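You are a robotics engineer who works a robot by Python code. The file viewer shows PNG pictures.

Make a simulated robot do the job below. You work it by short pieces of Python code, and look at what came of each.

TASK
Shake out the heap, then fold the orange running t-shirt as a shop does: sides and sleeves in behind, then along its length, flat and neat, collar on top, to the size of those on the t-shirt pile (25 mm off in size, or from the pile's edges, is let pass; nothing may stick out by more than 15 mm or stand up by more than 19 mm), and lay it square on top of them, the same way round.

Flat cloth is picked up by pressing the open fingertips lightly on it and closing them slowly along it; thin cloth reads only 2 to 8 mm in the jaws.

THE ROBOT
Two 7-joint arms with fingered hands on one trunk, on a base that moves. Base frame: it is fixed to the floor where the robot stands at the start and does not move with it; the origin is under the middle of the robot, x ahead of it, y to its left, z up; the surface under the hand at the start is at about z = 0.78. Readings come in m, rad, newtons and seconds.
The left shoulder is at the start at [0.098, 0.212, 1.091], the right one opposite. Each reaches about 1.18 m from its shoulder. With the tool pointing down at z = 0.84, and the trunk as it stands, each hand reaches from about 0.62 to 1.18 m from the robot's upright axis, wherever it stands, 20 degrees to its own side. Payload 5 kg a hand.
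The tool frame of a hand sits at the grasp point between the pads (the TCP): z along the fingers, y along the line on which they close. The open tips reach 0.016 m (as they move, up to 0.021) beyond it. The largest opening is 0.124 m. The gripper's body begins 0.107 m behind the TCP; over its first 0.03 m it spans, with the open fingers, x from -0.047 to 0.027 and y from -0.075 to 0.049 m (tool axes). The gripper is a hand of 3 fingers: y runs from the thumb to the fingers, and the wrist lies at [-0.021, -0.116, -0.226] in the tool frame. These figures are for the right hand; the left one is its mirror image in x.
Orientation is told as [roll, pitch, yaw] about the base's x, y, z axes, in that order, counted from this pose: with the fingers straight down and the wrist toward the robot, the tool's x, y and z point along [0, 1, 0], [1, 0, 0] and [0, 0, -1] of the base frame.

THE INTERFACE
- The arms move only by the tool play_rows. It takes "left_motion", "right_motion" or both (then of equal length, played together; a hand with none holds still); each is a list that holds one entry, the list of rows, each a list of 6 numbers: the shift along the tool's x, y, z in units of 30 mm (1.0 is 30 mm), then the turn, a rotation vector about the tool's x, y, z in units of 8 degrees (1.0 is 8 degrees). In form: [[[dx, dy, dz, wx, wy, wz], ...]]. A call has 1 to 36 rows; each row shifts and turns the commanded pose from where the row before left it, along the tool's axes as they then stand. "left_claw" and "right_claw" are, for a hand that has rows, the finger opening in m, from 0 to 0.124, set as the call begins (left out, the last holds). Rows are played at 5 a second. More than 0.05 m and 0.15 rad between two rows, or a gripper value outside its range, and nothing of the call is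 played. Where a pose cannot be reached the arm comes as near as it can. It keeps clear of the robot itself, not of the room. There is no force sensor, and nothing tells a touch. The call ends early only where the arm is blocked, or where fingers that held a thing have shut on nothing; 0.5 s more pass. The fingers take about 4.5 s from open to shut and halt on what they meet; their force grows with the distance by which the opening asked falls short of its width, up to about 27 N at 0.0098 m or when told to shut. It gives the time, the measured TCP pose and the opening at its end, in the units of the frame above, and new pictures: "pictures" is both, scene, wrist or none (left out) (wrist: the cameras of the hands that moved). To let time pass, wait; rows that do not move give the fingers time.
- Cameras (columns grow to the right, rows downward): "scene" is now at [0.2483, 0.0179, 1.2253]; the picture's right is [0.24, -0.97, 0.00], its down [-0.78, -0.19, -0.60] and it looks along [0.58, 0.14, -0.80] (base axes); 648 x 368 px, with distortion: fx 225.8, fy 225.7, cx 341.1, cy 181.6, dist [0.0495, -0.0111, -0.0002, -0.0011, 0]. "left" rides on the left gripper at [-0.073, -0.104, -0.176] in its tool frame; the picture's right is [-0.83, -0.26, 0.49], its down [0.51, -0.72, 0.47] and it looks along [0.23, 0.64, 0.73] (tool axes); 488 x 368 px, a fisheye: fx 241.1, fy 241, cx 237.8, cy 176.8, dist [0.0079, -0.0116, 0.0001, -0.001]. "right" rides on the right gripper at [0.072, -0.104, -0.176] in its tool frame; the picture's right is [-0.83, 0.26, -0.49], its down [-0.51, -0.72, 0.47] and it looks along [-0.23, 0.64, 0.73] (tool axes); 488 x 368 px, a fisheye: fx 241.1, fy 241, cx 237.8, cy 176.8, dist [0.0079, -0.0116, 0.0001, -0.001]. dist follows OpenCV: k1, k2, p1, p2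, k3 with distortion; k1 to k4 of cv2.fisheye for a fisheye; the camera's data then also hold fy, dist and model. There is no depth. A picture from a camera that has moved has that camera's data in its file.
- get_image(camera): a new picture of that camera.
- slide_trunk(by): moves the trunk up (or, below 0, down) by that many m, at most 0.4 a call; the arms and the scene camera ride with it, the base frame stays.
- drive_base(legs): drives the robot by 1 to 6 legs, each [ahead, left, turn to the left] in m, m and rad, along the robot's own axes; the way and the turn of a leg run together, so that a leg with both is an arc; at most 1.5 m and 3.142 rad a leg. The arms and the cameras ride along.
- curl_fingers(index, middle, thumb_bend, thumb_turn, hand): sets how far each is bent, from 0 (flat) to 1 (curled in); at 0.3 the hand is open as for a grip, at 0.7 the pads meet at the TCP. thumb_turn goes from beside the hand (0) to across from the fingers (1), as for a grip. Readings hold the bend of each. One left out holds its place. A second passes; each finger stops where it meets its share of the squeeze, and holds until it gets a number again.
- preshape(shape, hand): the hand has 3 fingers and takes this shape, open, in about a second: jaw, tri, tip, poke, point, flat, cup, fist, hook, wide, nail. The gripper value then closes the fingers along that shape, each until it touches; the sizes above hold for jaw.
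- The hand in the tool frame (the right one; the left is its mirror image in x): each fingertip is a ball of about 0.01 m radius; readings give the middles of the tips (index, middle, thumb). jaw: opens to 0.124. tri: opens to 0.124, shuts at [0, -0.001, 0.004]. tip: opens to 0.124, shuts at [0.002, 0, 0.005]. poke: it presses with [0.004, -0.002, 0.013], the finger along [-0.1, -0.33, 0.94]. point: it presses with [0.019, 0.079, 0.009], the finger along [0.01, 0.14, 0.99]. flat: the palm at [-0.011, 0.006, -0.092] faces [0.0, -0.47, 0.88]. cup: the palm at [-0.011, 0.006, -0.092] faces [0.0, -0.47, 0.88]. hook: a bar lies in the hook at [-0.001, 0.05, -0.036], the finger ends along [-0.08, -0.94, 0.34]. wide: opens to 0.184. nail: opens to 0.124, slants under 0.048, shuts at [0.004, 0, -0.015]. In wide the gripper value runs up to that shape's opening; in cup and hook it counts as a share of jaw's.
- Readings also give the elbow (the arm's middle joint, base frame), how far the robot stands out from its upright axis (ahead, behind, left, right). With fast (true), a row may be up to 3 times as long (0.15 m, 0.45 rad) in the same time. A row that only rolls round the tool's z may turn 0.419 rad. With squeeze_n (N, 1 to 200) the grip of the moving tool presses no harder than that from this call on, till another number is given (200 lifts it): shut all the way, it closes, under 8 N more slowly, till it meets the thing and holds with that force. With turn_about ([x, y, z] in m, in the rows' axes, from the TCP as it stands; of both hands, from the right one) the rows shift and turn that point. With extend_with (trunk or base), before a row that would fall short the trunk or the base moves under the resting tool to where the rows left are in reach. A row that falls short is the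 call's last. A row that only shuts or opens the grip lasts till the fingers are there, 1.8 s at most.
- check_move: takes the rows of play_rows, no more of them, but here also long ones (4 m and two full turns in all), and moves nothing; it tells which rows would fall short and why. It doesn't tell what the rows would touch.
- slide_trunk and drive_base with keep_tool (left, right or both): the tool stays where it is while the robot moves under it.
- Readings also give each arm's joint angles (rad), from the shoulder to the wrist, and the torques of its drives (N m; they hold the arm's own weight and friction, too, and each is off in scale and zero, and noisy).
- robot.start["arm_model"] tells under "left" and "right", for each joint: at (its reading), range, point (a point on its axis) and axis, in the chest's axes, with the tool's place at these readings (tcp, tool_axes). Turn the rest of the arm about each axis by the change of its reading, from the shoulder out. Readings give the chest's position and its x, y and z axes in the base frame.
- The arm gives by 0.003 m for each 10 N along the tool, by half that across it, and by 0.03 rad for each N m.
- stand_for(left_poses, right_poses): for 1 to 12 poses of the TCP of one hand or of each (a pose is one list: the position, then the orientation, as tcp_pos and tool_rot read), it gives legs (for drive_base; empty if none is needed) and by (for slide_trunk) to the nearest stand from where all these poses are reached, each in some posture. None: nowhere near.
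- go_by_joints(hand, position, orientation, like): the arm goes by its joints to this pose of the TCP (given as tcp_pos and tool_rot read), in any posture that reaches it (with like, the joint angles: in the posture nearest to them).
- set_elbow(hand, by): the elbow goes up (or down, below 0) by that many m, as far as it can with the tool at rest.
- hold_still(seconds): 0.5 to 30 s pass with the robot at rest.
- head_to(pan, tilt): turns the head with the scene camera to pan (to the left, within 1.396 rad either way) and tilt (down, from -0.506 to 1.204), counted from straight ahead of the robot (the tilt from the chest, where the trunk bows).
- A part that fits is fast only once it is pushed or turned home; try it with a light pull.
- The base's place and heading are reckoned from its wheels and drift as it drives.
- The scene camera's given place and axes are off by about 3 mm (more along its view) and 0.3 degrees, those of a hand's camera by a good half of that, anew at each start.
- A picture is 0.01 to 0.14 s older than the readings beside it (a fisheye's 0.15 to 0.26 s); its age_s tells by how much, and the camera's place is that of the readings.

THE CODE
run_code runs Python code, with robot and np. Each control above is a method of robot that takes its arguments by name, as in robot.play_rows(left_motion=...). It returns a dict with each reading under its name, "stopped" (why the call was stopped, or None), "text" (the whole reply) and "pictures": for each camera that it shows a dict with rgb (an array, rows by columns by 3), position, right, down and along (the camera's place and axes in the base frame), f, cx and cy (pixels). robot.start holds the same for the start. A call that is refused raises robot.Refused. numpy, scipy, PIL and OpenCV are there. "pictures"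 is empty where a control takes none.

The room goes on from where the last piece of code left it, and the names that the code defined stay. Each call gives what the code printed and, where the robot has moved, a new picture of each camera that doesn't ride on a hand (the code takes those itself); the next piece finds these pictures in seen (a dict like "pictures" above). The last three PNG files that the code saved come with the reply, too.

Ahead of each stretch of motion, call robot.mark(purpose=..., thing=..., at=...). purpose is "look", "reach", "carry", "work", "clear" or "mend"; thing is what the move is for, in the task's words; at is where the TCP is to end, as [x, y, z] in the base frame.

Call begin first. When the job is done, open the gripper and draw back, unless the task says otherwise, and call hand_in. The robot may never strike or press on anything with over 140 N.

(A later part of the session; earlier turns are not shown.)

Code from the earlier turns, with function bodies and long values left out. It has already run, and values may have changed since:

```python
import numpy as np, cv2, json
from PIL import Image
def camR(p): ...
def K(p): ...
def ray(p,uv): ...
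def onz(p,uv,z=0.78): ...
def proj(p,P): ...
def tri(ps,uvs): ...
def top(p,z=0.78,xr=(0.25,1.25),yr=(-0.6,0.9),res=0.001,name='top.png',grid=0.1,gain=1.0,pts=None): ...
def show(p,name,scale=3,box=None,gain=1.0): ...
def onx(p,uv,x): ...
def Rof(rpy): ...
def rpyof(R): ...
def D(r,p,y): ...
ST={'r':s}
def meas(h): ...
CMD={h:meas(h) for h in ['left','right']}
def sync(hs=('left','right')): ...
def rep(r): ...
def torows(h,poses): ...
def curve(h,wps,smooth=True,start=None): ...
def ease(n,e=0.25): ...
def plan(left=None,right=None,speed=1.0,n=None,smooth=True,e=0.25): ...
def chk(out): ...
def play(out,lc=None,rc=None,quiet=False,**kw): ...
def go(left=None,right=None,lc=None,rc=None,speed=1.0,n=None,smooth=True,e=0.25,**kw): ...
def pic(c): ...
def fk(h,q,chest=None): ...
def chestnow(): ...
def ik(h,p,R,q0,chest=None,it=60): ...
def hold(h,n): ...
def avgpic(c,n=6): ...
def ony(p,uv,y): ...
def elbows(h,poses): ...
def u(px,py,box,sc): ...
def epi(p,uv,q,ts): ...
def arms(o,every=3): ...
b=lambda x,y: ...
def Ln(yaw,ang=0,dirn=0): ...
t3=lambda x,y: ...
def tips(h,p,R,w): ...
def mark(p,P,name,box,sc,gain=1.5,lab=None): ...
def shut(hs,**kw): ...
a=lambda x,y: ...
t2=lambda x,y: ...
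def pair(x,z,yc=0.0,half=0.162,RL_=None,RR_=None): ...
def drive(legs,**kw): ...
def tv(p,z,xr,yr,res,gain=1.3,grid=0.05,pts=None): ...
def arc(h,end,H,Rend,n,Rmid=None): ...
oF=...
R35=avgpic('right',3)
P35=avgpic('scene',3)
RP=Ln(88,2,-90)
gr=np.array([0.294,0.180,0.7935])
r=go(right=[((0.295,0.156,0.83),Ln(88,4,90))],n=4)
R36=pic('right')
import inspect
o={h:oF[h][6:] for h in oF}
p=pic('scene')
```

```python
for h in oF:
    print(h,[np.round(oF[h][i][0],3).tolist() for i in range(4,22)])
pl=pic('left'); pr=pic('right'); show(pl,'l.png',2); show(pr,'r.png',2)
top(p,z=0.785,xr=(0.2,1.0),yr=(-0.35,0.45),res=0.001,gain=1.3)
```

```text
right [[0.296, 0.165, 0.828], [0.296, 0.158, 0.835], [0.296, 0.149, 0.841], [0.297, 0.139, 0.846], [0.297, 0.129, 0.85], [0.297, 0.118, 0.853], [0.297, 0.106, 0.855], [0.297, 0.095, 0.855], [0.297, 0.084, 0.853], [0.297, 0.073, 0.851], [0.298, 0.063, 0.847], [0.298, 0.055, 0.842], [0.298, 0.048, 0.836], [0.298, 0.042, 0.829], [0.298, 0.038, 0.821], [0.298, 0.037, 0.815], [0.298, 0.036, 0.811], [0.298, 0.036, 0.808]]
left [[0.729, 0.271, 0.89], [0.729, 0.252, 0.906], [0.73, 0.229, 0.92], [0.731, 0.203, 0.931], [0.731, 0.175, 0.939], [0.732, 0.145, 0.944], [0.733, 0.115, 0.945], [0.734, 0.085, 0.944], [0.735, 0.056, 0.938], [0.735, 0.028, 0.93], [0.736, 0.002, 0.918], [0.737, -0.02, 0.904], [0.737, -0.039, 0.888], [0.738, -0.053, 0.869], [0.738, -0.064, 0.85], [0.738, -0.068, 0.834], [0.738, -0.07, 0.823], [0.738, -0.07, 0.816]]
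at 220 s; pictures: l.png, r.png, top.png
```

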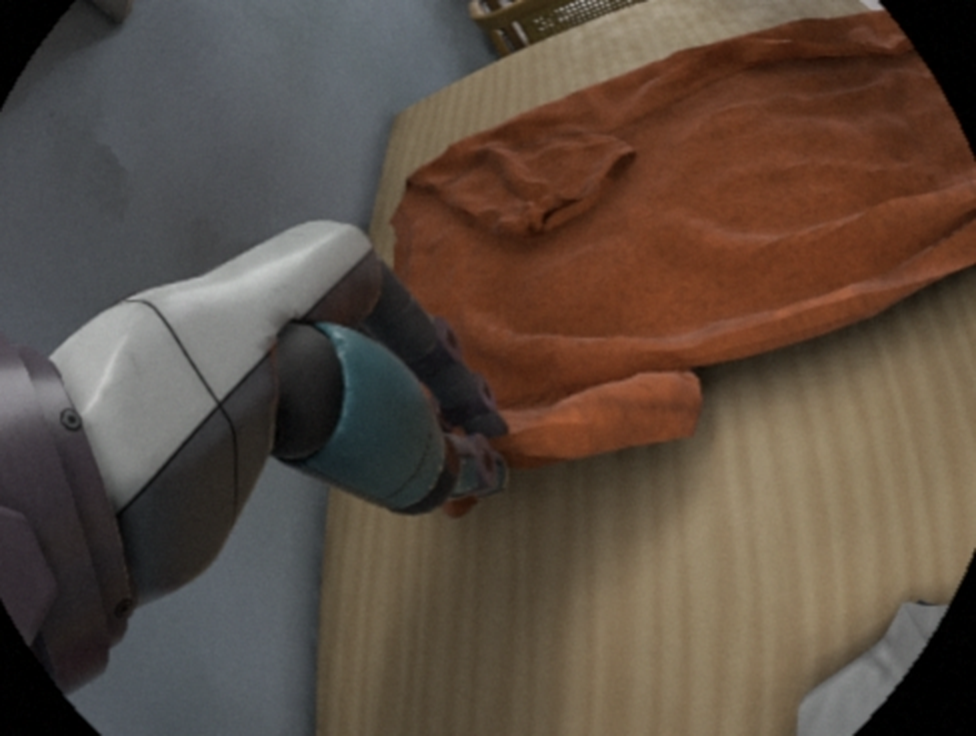

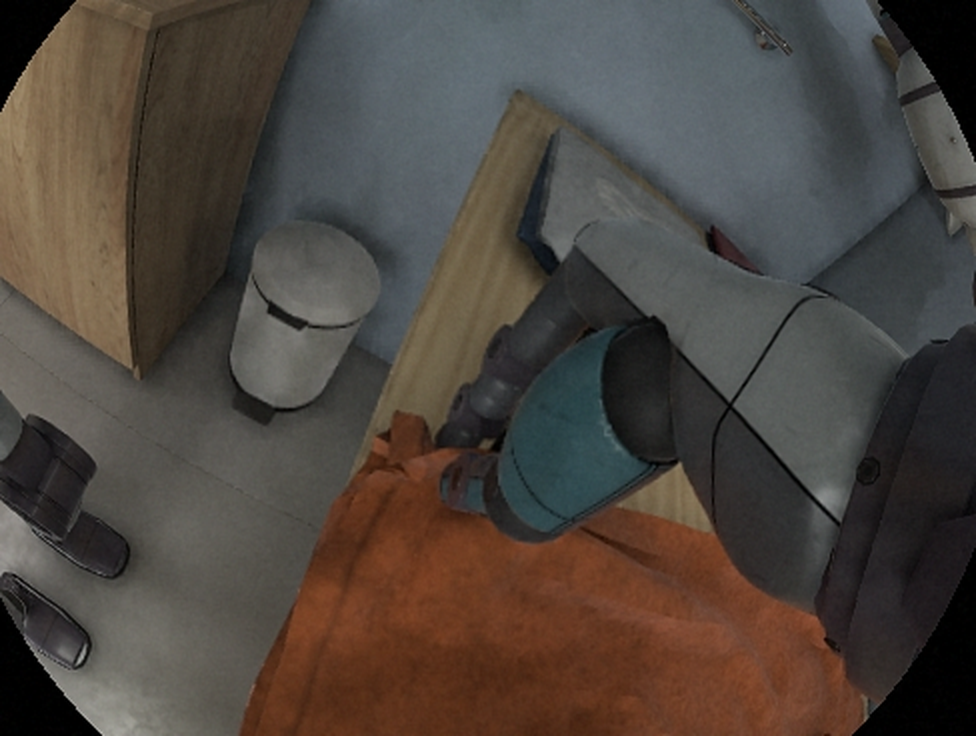

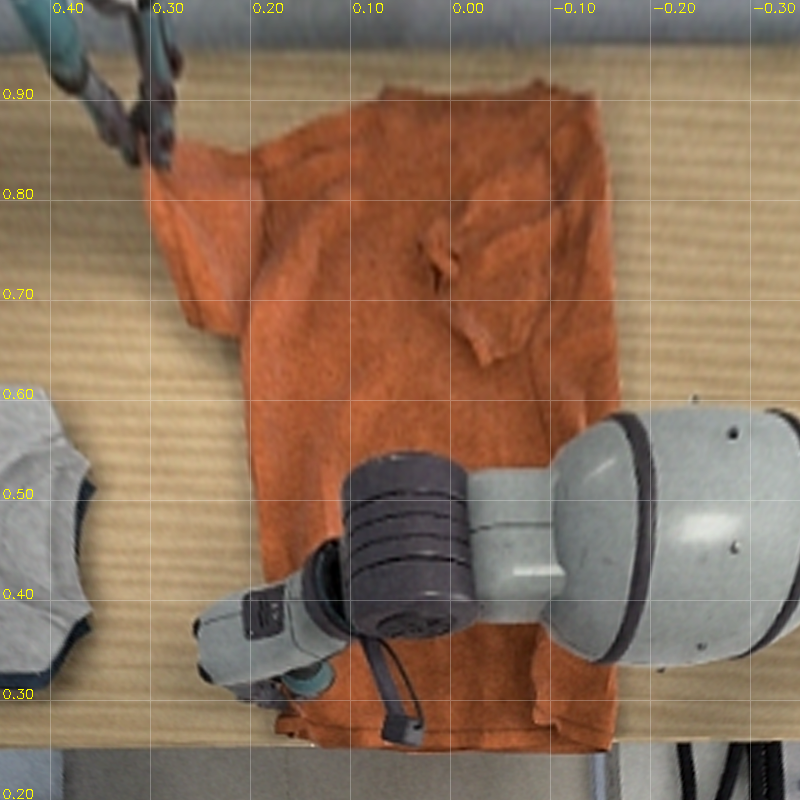

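```python
o={h:list(oF[h][6:]) for h in oF}
n=len(o['right'])
o['right']=[(np.array(p_)+np.array([0,0.004*(i+1)/n,0]),R_) for i,(p_,R_) in enumerate(o['right'])]
robot.mark(purpose='work',thing='orange running t-shirt: fold left side and sleeve in',at=[0.738,-0.07,0.816])
r=play(o)
p=pic('scene'); pl=pic('left'); pr=pic('right'); show(pl,'l.png',2); show(pr,'r.png',2)
top(p,z=0.785,xr=(0.2,1.0),yr=(-0.35,0.45),res=0.001,gain=1.3)
```

```text
t 221.3 stopped: stopped in row 7 (left hand): the arm was blocked; the commanded pose is now the measured one
  left [0.7313 0.1113 0.9419] [  3.7   3.6 -83.5] w 0.0 elb [0.38 0.47 1.29] q [ 1.99  0.64 -1.87  1.38  2.09 -0.86 -0.97] cmd-err [ -6.7 181.3 125.9]
  right [0.2969 0.1066 0.855 ] [ 0.2 -9.2 88.2] w 0.0 elb [ 0.29 -0.49  1.05] q [ 1.3   0.68 -1.5   2.31  0.91 -0.84  0.06] cmd-err [-1.1 66.6 47. ]
  base [-0.0756, -0.002, -0.002] out [0.87, 0.26, 0.56, 0.56] trunk [-0.479, 0.085] chest [-0.0387, -0.0001, 1.2975]
clock: 221.3
left_tcp_pos: [0.7313, 0.1113, 0.9419]
left_tool_rot: [0.065, 0.063, -1.457]
left_grip_width: 0.0
left_shape: jaw
left_bend: [0.69, 0.71, 0.7, 1.0]
left_fingertips: [[-0.0097, 0.0094, 0.0058], [0.0149, 0.0045, 0.0046], [-0.0001, -0.009, 0.005]]
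left_joint angles: [1.988, 0.641, -1.866, 1.381, 2.093, -0.864, -0.97]
left_joint torques: [34.1, -7.14, 26.19, 0.65, 1.05, 0.59, -0.04]
left_elbow: [0.3849, 0.4689, 1.2902]
right_tcp_pos: [0.2969, 0.1066, 0.855]
right_tool_rot: [0.003, -0.161, 1.539]
right_grip_width: 0.0
right_shape: jaw
right_bend: [0.71, 0.72, 0.68, 1.0]
right_fingertip
at 221 s; pictures: scene, l.png, r.png, top.png
```

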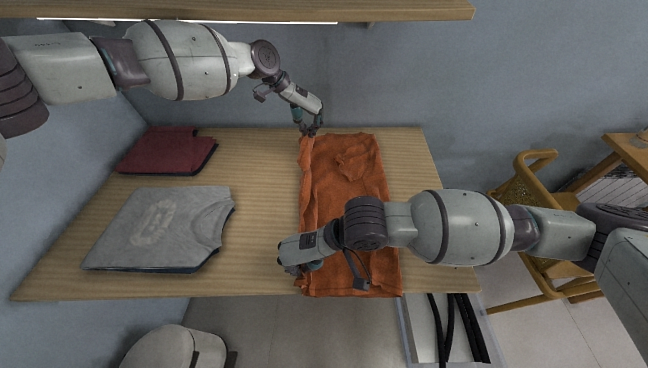

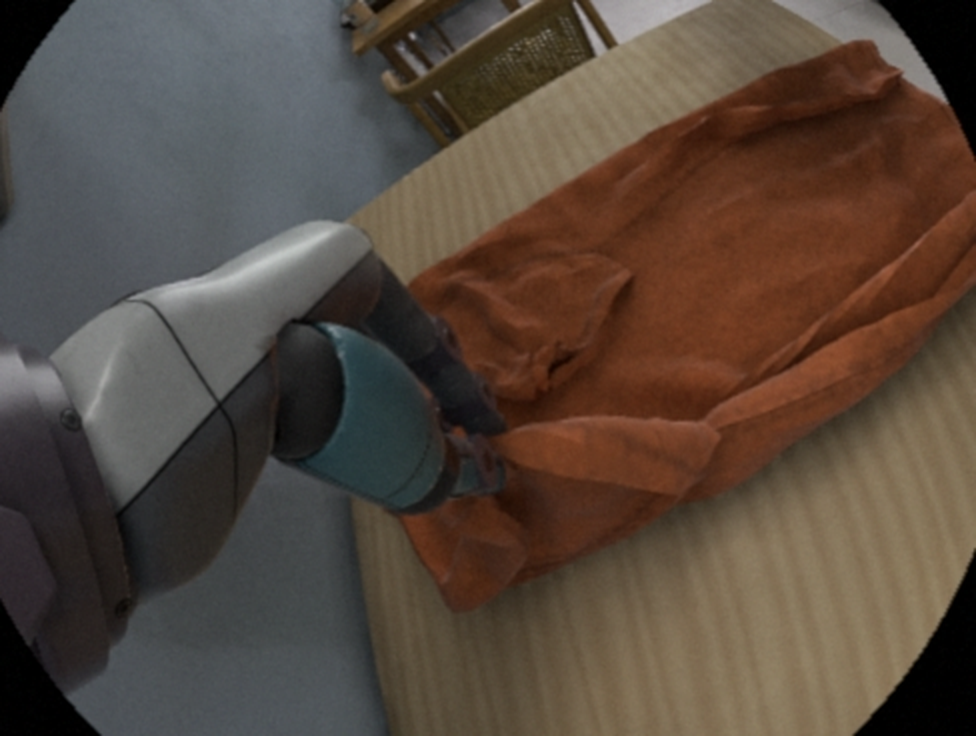

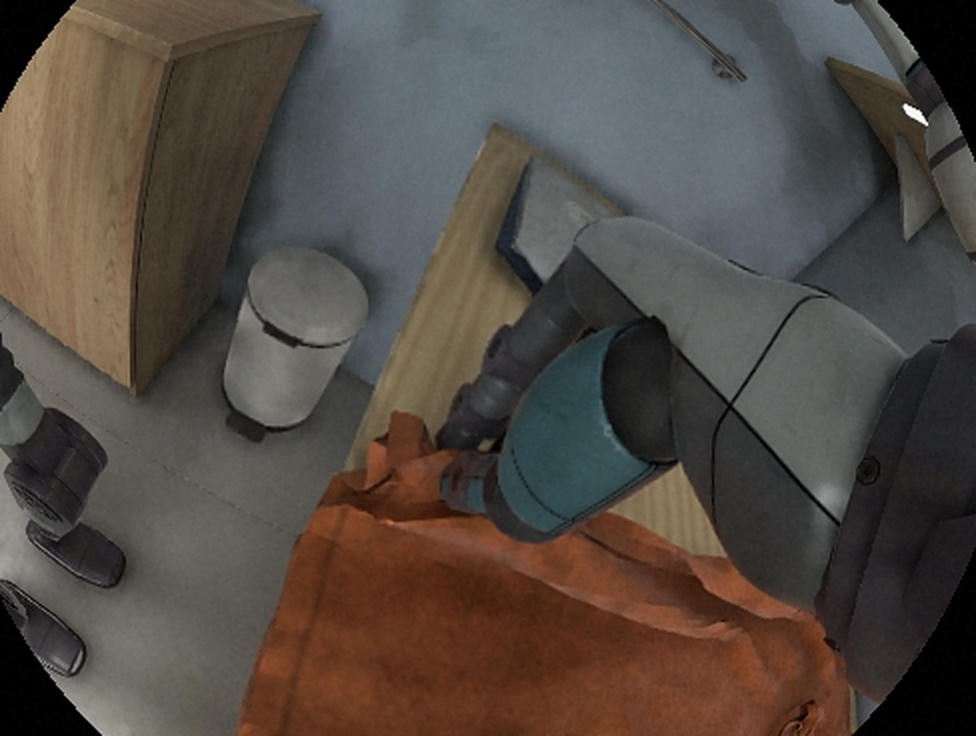

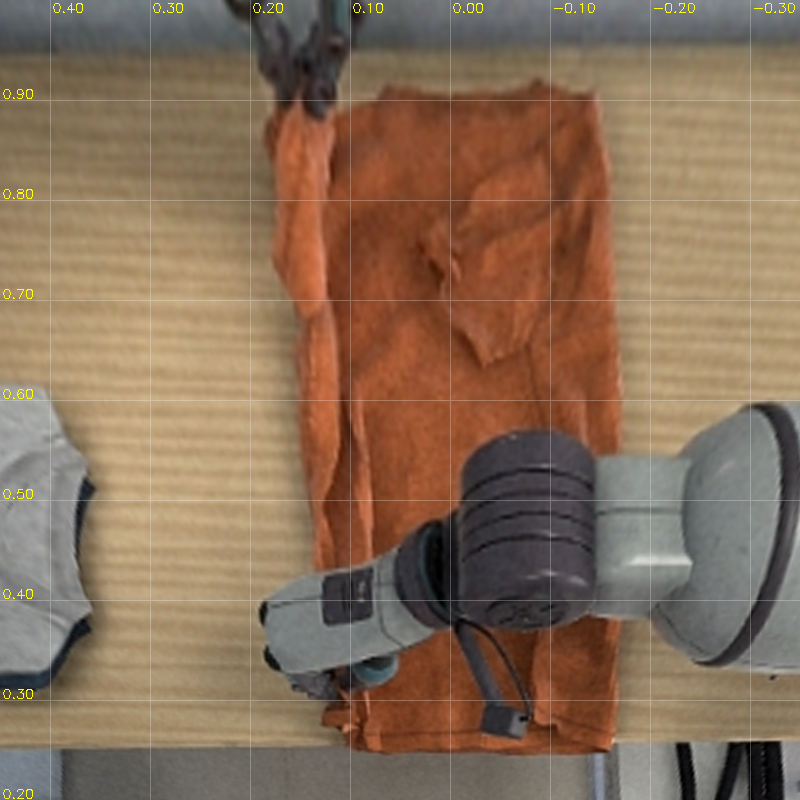

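```python
print(r['text'])
q=np.array(r['left_joint angles']); P=fk('left',q)[2]; print(np.round(P,3))
print([ (j['range']) for j in robot.start['arm_model']['left']['joints']] if 'joints' in robot.start['arm_model']['left'] else robot.start['arm_model']['left'])
pa=avgpic('scene',4); show(pa,'s.png',3.5,(0,0,400,180),1.3)
show(pr,'r.png',5,(340,0,488,170),1.5)
```

```text
clock: 221.3
left_tcp_pos: [0.7313, 0.1113, 0.9419]
left_tool_rot: [0.065, 0.063, -1.457]
left_grip_width: 0.0
left_shape: jaw
left_bend: [0.69, 0.71, 0.7, 1.0]
left_fingertips: [[-0.0097, 0.0094, 0.0058], [0.0149, 0.0045, 0.0046], [-0.0001, -0.009, 0.005]]
left_joint angles: [1.988, 0.641, -1.866, 1.381, 2.093, -0.864, -0.97]
left_joint torques: [34.1, -7.14, 26.19, 0.65, 1.05, 0.59, -0.04]
left_elbow: [0.3849, 0.4689, 1.2902]
right_tcp_pos: [0.2969, 0.1066, 0.855]
right_tool_rot: [0.003, -0.161, 1.539]
right_grip_width: 0.0
right_shape: jaw
right_bend: [0.71, 0.72, 0.68, 1.0]
right_fingertips: [[0.009, 0.0028, 0.0048], [-0.0147, 0.0012, 0.004], [0.0, -0.0138, 0.0031]]
right_joint angles: [1.295, 0.684, -1.504, 2.307, 0.909, -0.838, 0.059]
right_joint torques: [26.69, 4.34, 12.81, 9.92, 0.2, 1.43, 0.04]
right_elbow: [0.291, -0.487, 1.0478]
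left joints allow a turn about the tool's z of: [2.269, -0.524]
right joints allow a turn about the tool's z of: [2.094, -4.538]
trunk travel left (down, up): [-0.479, 0.085]
robot x, y, heading: [-0.0756, -0.002, -0.002]
stands out: [0.87, 0.26, 0.56, 0.56]
chest position: [-0.0387, -0.0001, 1.2975]
chest axes: [[0.9248, -0.0013, -0.3803], [0.001, 1.0, -0.0009], [0.3803, 0.0004, 0.9248]]
head pan, tilt: [0.002, 0.899]
stopped in row 7 (left hand): the arm was blocked; the commanded pose is now the measured one
[[-0.02   0.128  1.29 ]
 [-0.02   0.212  1.29 ]
 [ 0.095  0.297  1.293]
 [ 0.384  0.47   1.29 ]
 [ 0.51   0.405  1.255]
 [ 0.727  0.213  1.175]
 [ 0.733  0.183  1.129]]
{'at': [2.01254, 1.1692, -0.83584, 2.26771, 1.31161, -1.71025, 0.95923], 'range': [[-1.15192, 2.96706], [-0.40143, 2.56563], [-2.56563, 2.56563], [0.03491, 2.51327], [-2.86234, 2.86234], [-2.00713, 2.00713], [-3.00197, 3.00197]], 'point': [[0.02, 0.1279, 0.0], [0.02, 0.2117, 0.0], [0.0707, 0.3438, 0.024], [0.2009, 0.6417, 0.1122], [0.222, 0.5454, 0.2197], [0.2301, 0.3012, 0.3943], [0.2827, 0.3009, 0.3782]], 'axis': [[0.0, -1.0, 0.0], [-0.4275, 0.0, 0.904], [-0.3533, -0.9204, -0.1671], [0.8751, -0.2621, -0.4068], [-0.0268, 0.8131, -0.5814], [-0.2427, -0.5695, -0.7853], [-0.9566, 0.0058, 0.2914]], 'slides': [False, False, False, False, False, False, False], 'tcp': [0.4563, 0.2787, 0.28], 'tool_axes': [[0.0072, 1.0, 0.0037], [0.8084, -0.008, 0.5886], [0.5886, -0.0013, -0.8084]]}
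at 223 s; pictures: s.png, r.png
```

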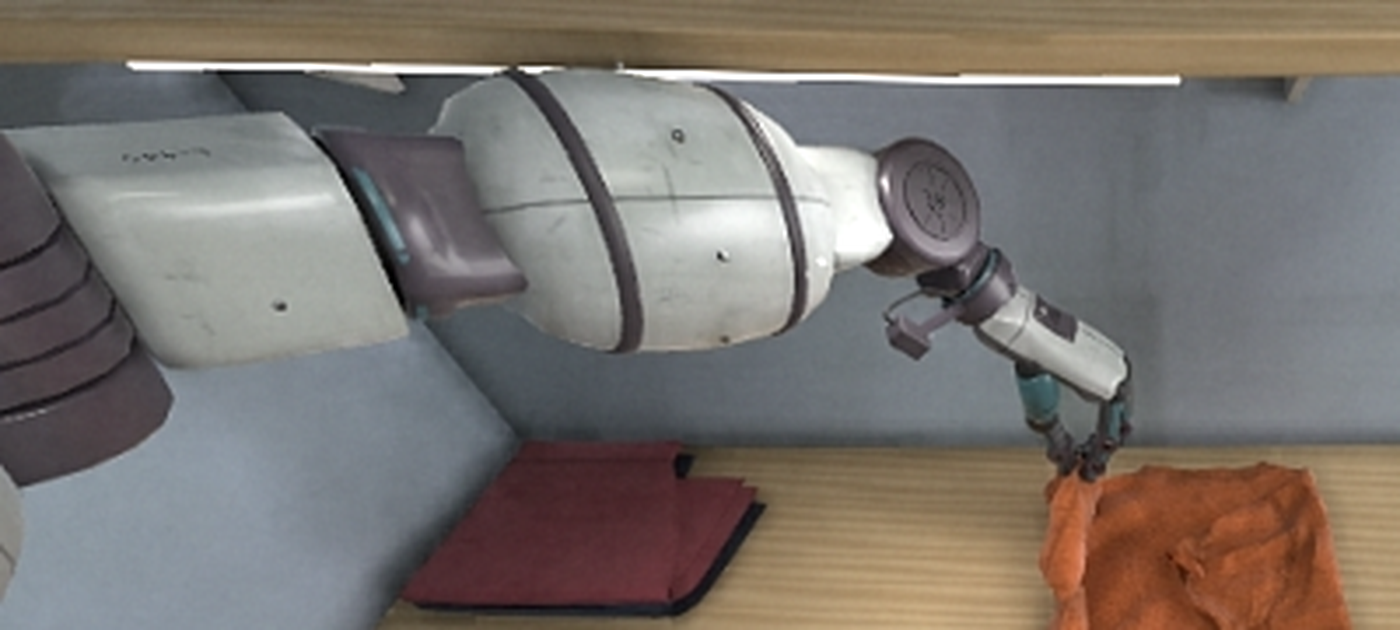

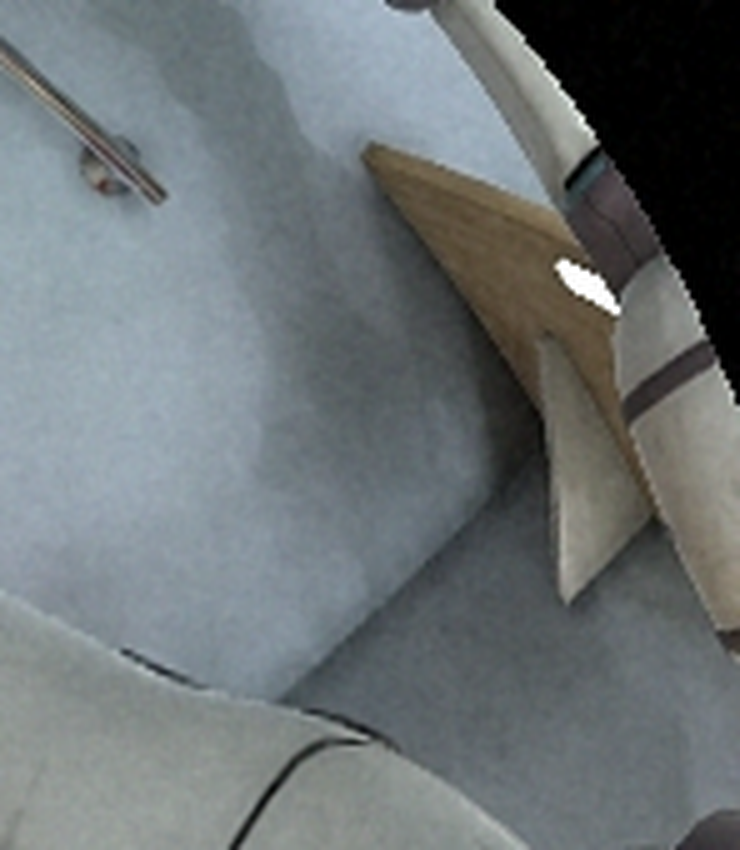

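```python
robot.mark(purpose='mend',thing='left elbow down, clear of the shelf',at=[0.731,0.111,0.942])
r=robot.set_elbow(hand='left',by=-0.10); ST['r']=r; sync(); rep(r)
def shelfgap(h,q):
    P=fk(h,q)[2]
    pts=np.concatenate([np.linspace(P[3],P[4],6),np.linspace(P[4],P[5],12)])
    rad=np.concatenate([np.full(6,0.07),[0.06,0.07,0.08,0.085,0.085,0.085,0.08,0.075,0.06,0.05,0.05,0.055]])
    dx=np.maximum(0.655-pts[:,0],0); dz=np.maximum(1.280-pts[:,2],0)+np.maximum(pts[:,2]-1.303,0); dy=np.maximum(-0.26-pts[:,1],0)
    return (np.sqrt(dx**2+dz**2+dy**2)-rad).min()
print('gap before',shelfgap('left',q),'now',shelfgap('left',np.array(r['left_joint angles'])))
o2={h:list(o[h][6:]) for h in o}
print({h:np.round([a[0] for a in o2[h]],3).tolist() for h in o2})
chk(o2); arms(o2,2)
```

```text
t 224.7 stopped: None
  left [0.7329 0.1113 0.9429] [  3.8   3.6 -83.5] w 0.0 elb [0.37 0.47 1.19] q [ 1.7   0.66 -1.38  1.38  1.75 -1.1  -0.87] cmd-err [0. 0. 0.]
  right [0.2983 0.1058 0.8553] [ 0.2 -9.2 88.2] w 0.0 elb [ 0.29 -0.49  1.05] q [ 1.3   0.68 -1.5   2.31  0.91 -0.84  0.06] cmd-err [0. 0. 0.]
  base [-0.0755, -0.0019, -0.0] out [0.87, 0.26, 0.56, 0.57] trunk [-0.479, 0.085] chest [-0.0372, -0.0008, 1.2963]
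gap before -0.006901269554005565 now 0.0260213659878287
{'right': [[0.297, 0.085, 0.853], [0.297, 0.075, 0.851], [0.298, 0.066, 0.847], [0.298, 0.057, 0.842], [0.298, 0.051, 0.836], [0.298, 0.045, 0.829], [0.298, 0.042, 0.821], [0.298, 0.04, 0.815], [0.298, 0.04, 0.811], [0.298, 0.04, 0.808]], 'left': [[0.735, 0.056, 0.938], [0.735, 0.028, 0.93], [0.736, 0.002, 0.918], [0.737, -0.02, 0.904], [0.737, -0.039, 0.888], [0.738, -0.053, 0.869], [0.738, -0.064, 0.85], [0.738, -0.068, 0.834], [0.738, -0.07, 0.823], [0.738, -0.07, 0.816]]}
CHECK 10 rows: every row is in reach
left fingertips at the last pose, as now bent (base frame): [[0.727, -0.075, 0.807], [0.75, -0.078, 0.811], [0.739, -0.061, 0.811]]
right fingertips at the last pose, as now bent (base frame): [[0.288, 0.045, 0.804], [0.312, 0.042, 0.804], [0.296, 0.028, 0.8]]
 0 | l tcp[0.73 0.06 0.94] wr[0.74 0.15 1.17] el[0.39 0.43 1.19] e0.000 | r tcp[0.3  0.09 0.85] wr[ 0.31 -0.07  1.05] el[ 0.27 -0.51  1.06] e0.000 gap 0.43
 2 | l tcp[0.74 0.   0.92] wr[0.74 0.1  1.16] el[0.41 0.39 1.18] e0.000 | r tcp[0.3  0.07 0.85] wr[ 0.31 -0.1   1.04] el[ 0.26 -0.54  1.07] e0.000 gap 0.43
 4 | l tcp[ 0.74 -0.04  0.89] wr[0.75 0.05 1.13] el[0.43 0.35 1.17] e0.000 | r tcp[0.3  0.05 0.84] wr[ 0.32 -0.12  1.02] el[ 0.24 -0.55  1.07] e0.000 gap 0.42
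 6 | l tcp[ 0.74 -0.06  0.85] wr[0.76 0.02 1.09] el[0.43 0.31 1.15] e0.000 | r tcp[0.3  0.04 0.82] wr[ 0.32 -0.13  1.  ] el[ 0.23 -0.56  1.07] e0.000 gap 0.41
 8 | l tcp[ 0.74 -0.07  0.82] wr[0.76 0.01 1.06] el[0.43 0.29 1.14] e0.000 | r tcp[0.3  0.04 0.81] wr[ 0.32 -0.14  0.99] el[ 0.22 -0.57  1.07] e0.000 gap 0.40
 9 | l tcp[ 0.74 -0.07  0.82] wr[0.76 0.01 1.06] el[0.43 0.29 1.13] e0.000 | r tcp[0.3  0.04 0.81] wr[ 0.32 -0.14  0.99] el[ 0.22 -0.57  1.07] e0.000 gap 0.40
at 225 s; pictures: scene
```

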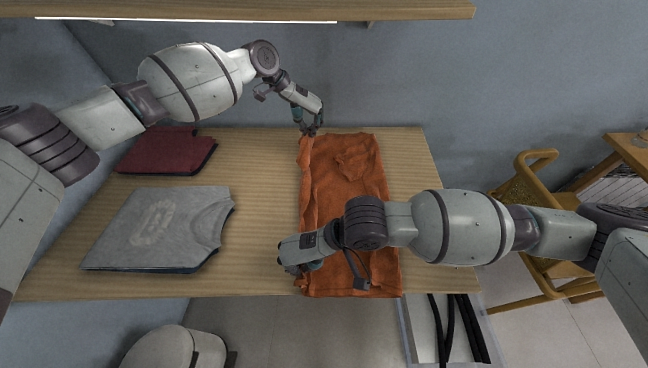

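```python
o2={h:list(o[h][5:]) for h in o}
o2['left']=[(np.array(p_)-np.array([0,0,0.006*(i<7)]),R_) for i,(p_,R_) in enumerate(o2['left'])]
robot.mark(purpose='work',thing='orange running t-shirt: fold left side and sleeve in',at=[0.738,-0.07,0.816])
r=play(o2)
p=pic('scene'); pl=pic('left'); pr=pic('right'); show(pl,'l.png',2); show(pr,'r.png',2)
top(p,z=0.785,xr=(0.2,1.0),yr=(-0.35,0.45),res=0.001,gain=1.3)
```

```text
t 227.5 stopped: None
  left [ 0.7368 -0.0706  0.8151] [   5.4    8.5 -107.4] w 0.0 elb [0.43 0.29 1.13] q [ 1.62  0.24 -1.45  1.01  1.71 -1.15 -1.26] cmd-err [-1.2 -0.6 -0.9]
  right [0.2976 0.0401 0.8073] [  0.8 -17.9  87.9] w 0.0 elb [ 0.22 -0.57  1.07] q [ 1.23  0.9  -1.57  2.26  1.08 -0.49 -0.26] cmd-err [-0.4  0.1 -0.7]
  base [-0.0755, -0.0019, -0.0] out [0.9, 0.26, 0.38, 0.64] trunk [-0.479, 0.085] chest [-0.0375, -0.0011, 1.2962]
at 228 s; pictures: scene, l.png, r.png, top.png
```

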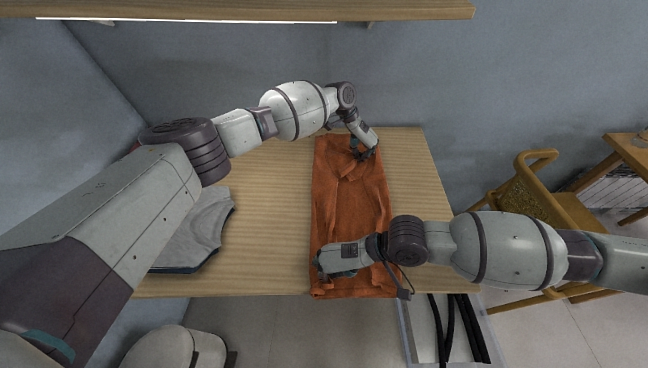

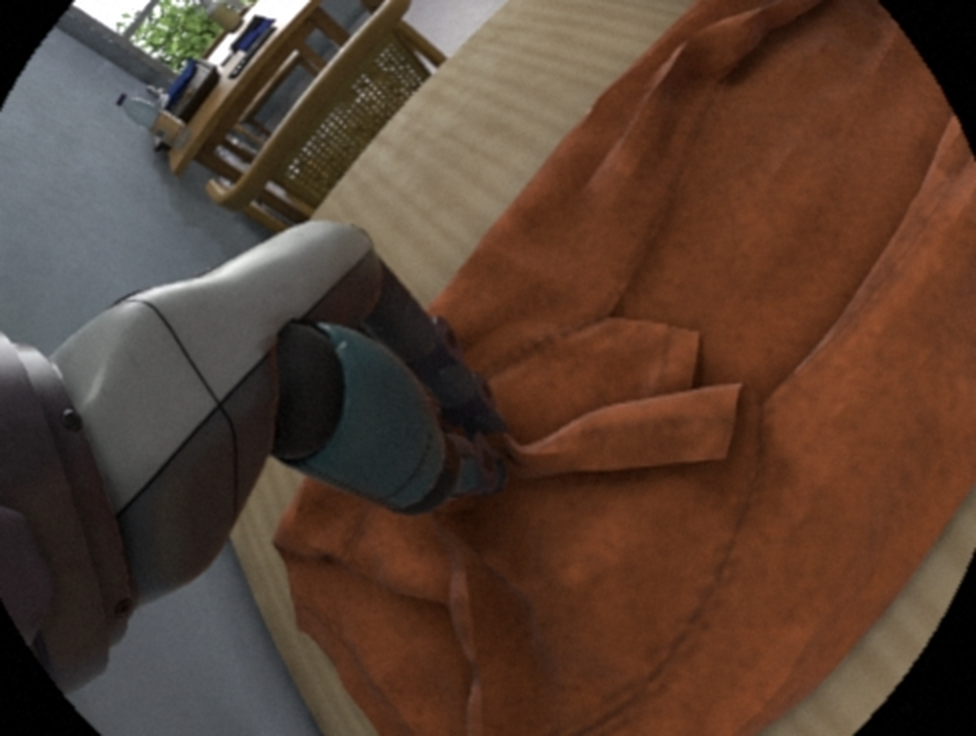

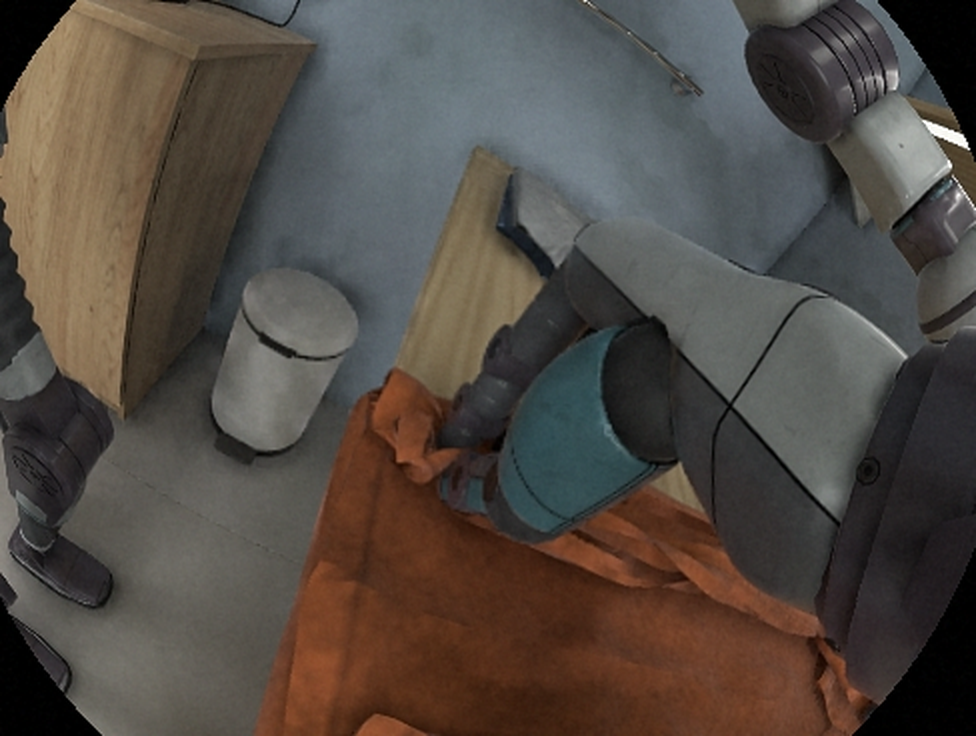

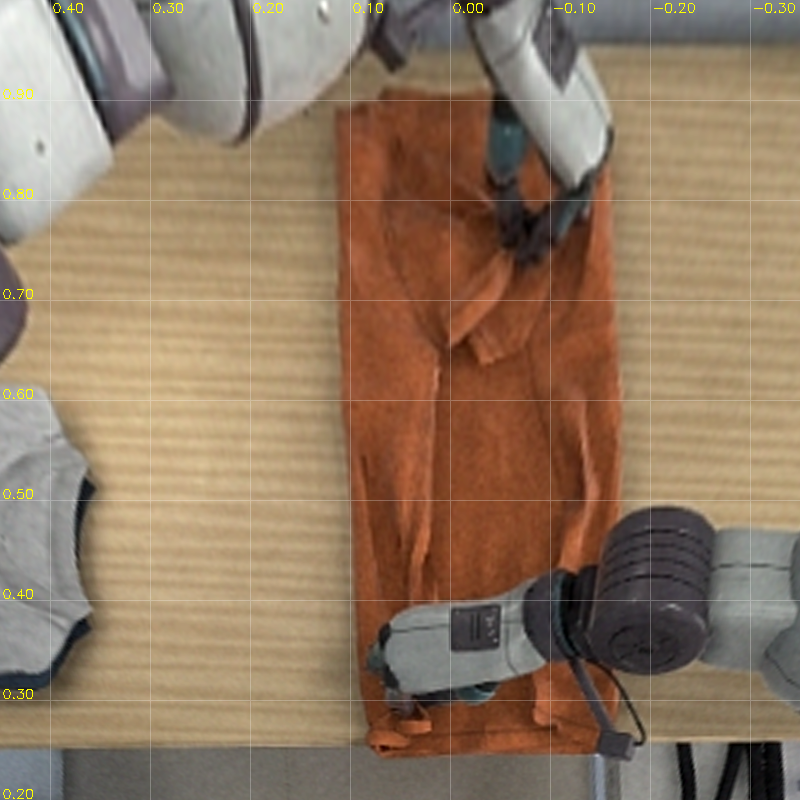

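```python
pa=avgpic('scene',6); show(pa,'s.png',6,(290,120,420,310),1.4)
pl=avgpic('left',4); pr=avgpic('right',4)
show(pr,'r.png',6,(130,160,330,330),1.5)
show(pl,'l.png',4.5,(130,130,400,368),1.5)
```

```text
at 228 s; pictures: s.png, r.png, l.png
```

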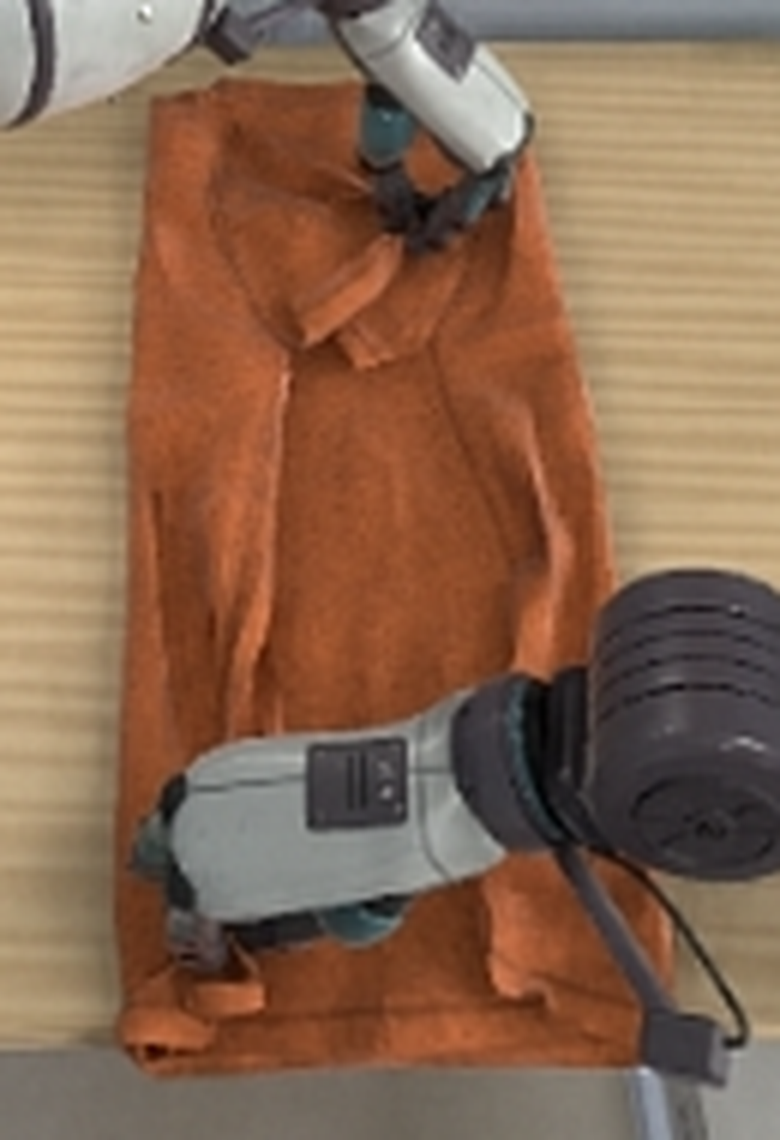

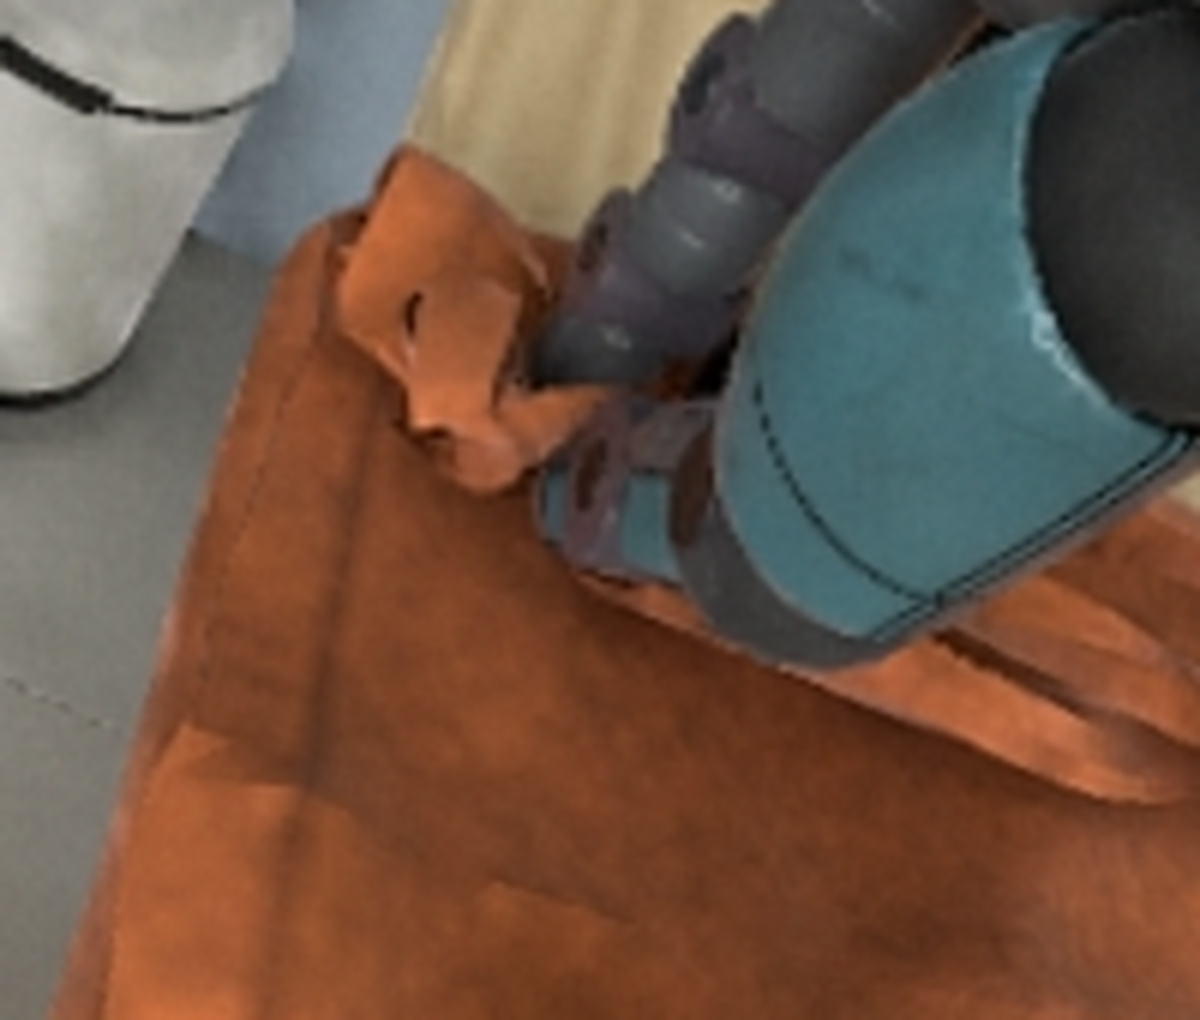

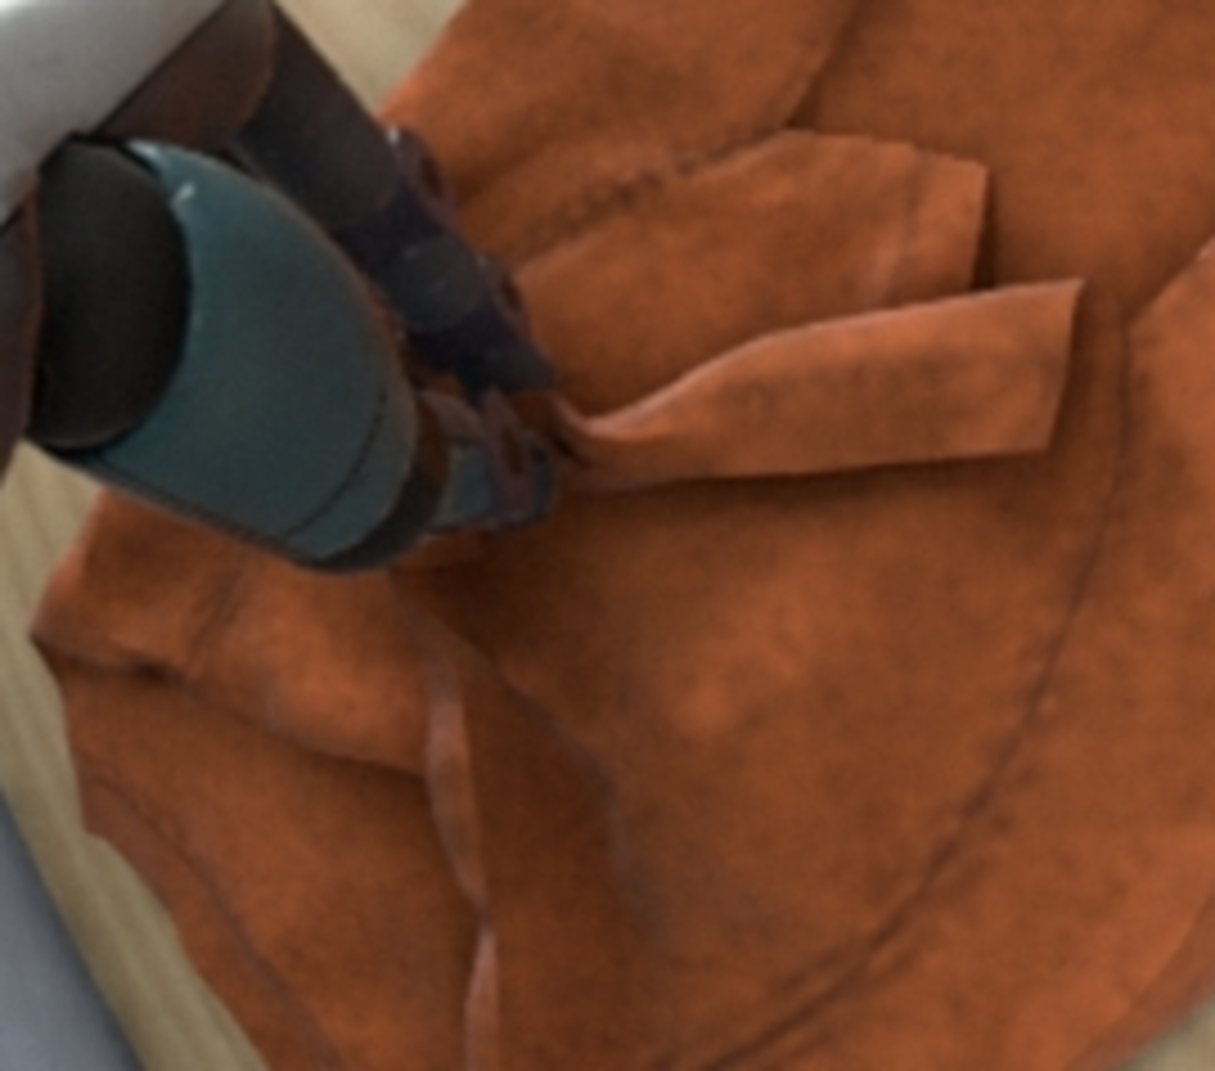

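```python
robot.mark(purpose='clear',thing='orange running t-shirt: let go of the left side',at=[0.74,-0.09,0.88])
pl0,Rl0=CMD['left']; pr0,Rr0=CMD['right']
oo={'left':[(pl0,Rl0)]*4,'right':[(pr0,Rr0)]*4}
r=play(oo,lc=0.03,rc=0.028,quiet=True)
print(r['left_grip_width'],r['right_grip_width'])
if min(r['left_grip_width'],r['right_grip_width'])<0.02:
    r=play(hold(['left','right'],2),quiet=True); print(r['left_grip_width'],r['right_grip_width'])
o=plan(left=[(pl0+np.array([0,-0.02,0.004]),None),(pl0+np.array([0,-0.03,0.06]),None)],right=[(pr0+np.array([0,-0.004,0.03]),None),(pr0+np.array([0.0,-0.02,0.07]),None)],speed=0.6)
r=play(o)
pa=avgpic('scene',4); show(pa,'s.png',6,(290,120,420,310),1.4)
pl=avgpic('left',2); pr=avgpic('right',2)
show(pr,'r.png',2.5,None,1.4)
show(pl,'l.png',2.5,None,1.4)
```

```text
0.0302 0.0277
t 231.2 stopped: None
  left [ 0.7365 -0.1007  0.8742] [   5.4    8.5 -107.4] w 0.0302 elb [0.44 0.28 1.16] q [ 1.68  0.22 -1.45  1.05  1.72 -1.18 -1.18] cmd-err [-1.5 -0.7 -1.8]
  right [0.2968 0.0197 0.8772] [  0.8 -17.9  87.9] w 0.0277 elb [ 0.22 -0.59  1.11] q [ 1.33  0.98 -1.54  2.38  1.17 -0.54 -0.23] cmd-err [-1.2 -0.3 -0.8]
  base [-0.0756, -0.002, -0.0] out [0.9, 0.26, 0.36, 0.67] trunk [-0.479, 0.085] chest [-0.0377, -0.0013, 1.2964]
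at 231 s; pictures: scene, s.png, r.png, l.png
```

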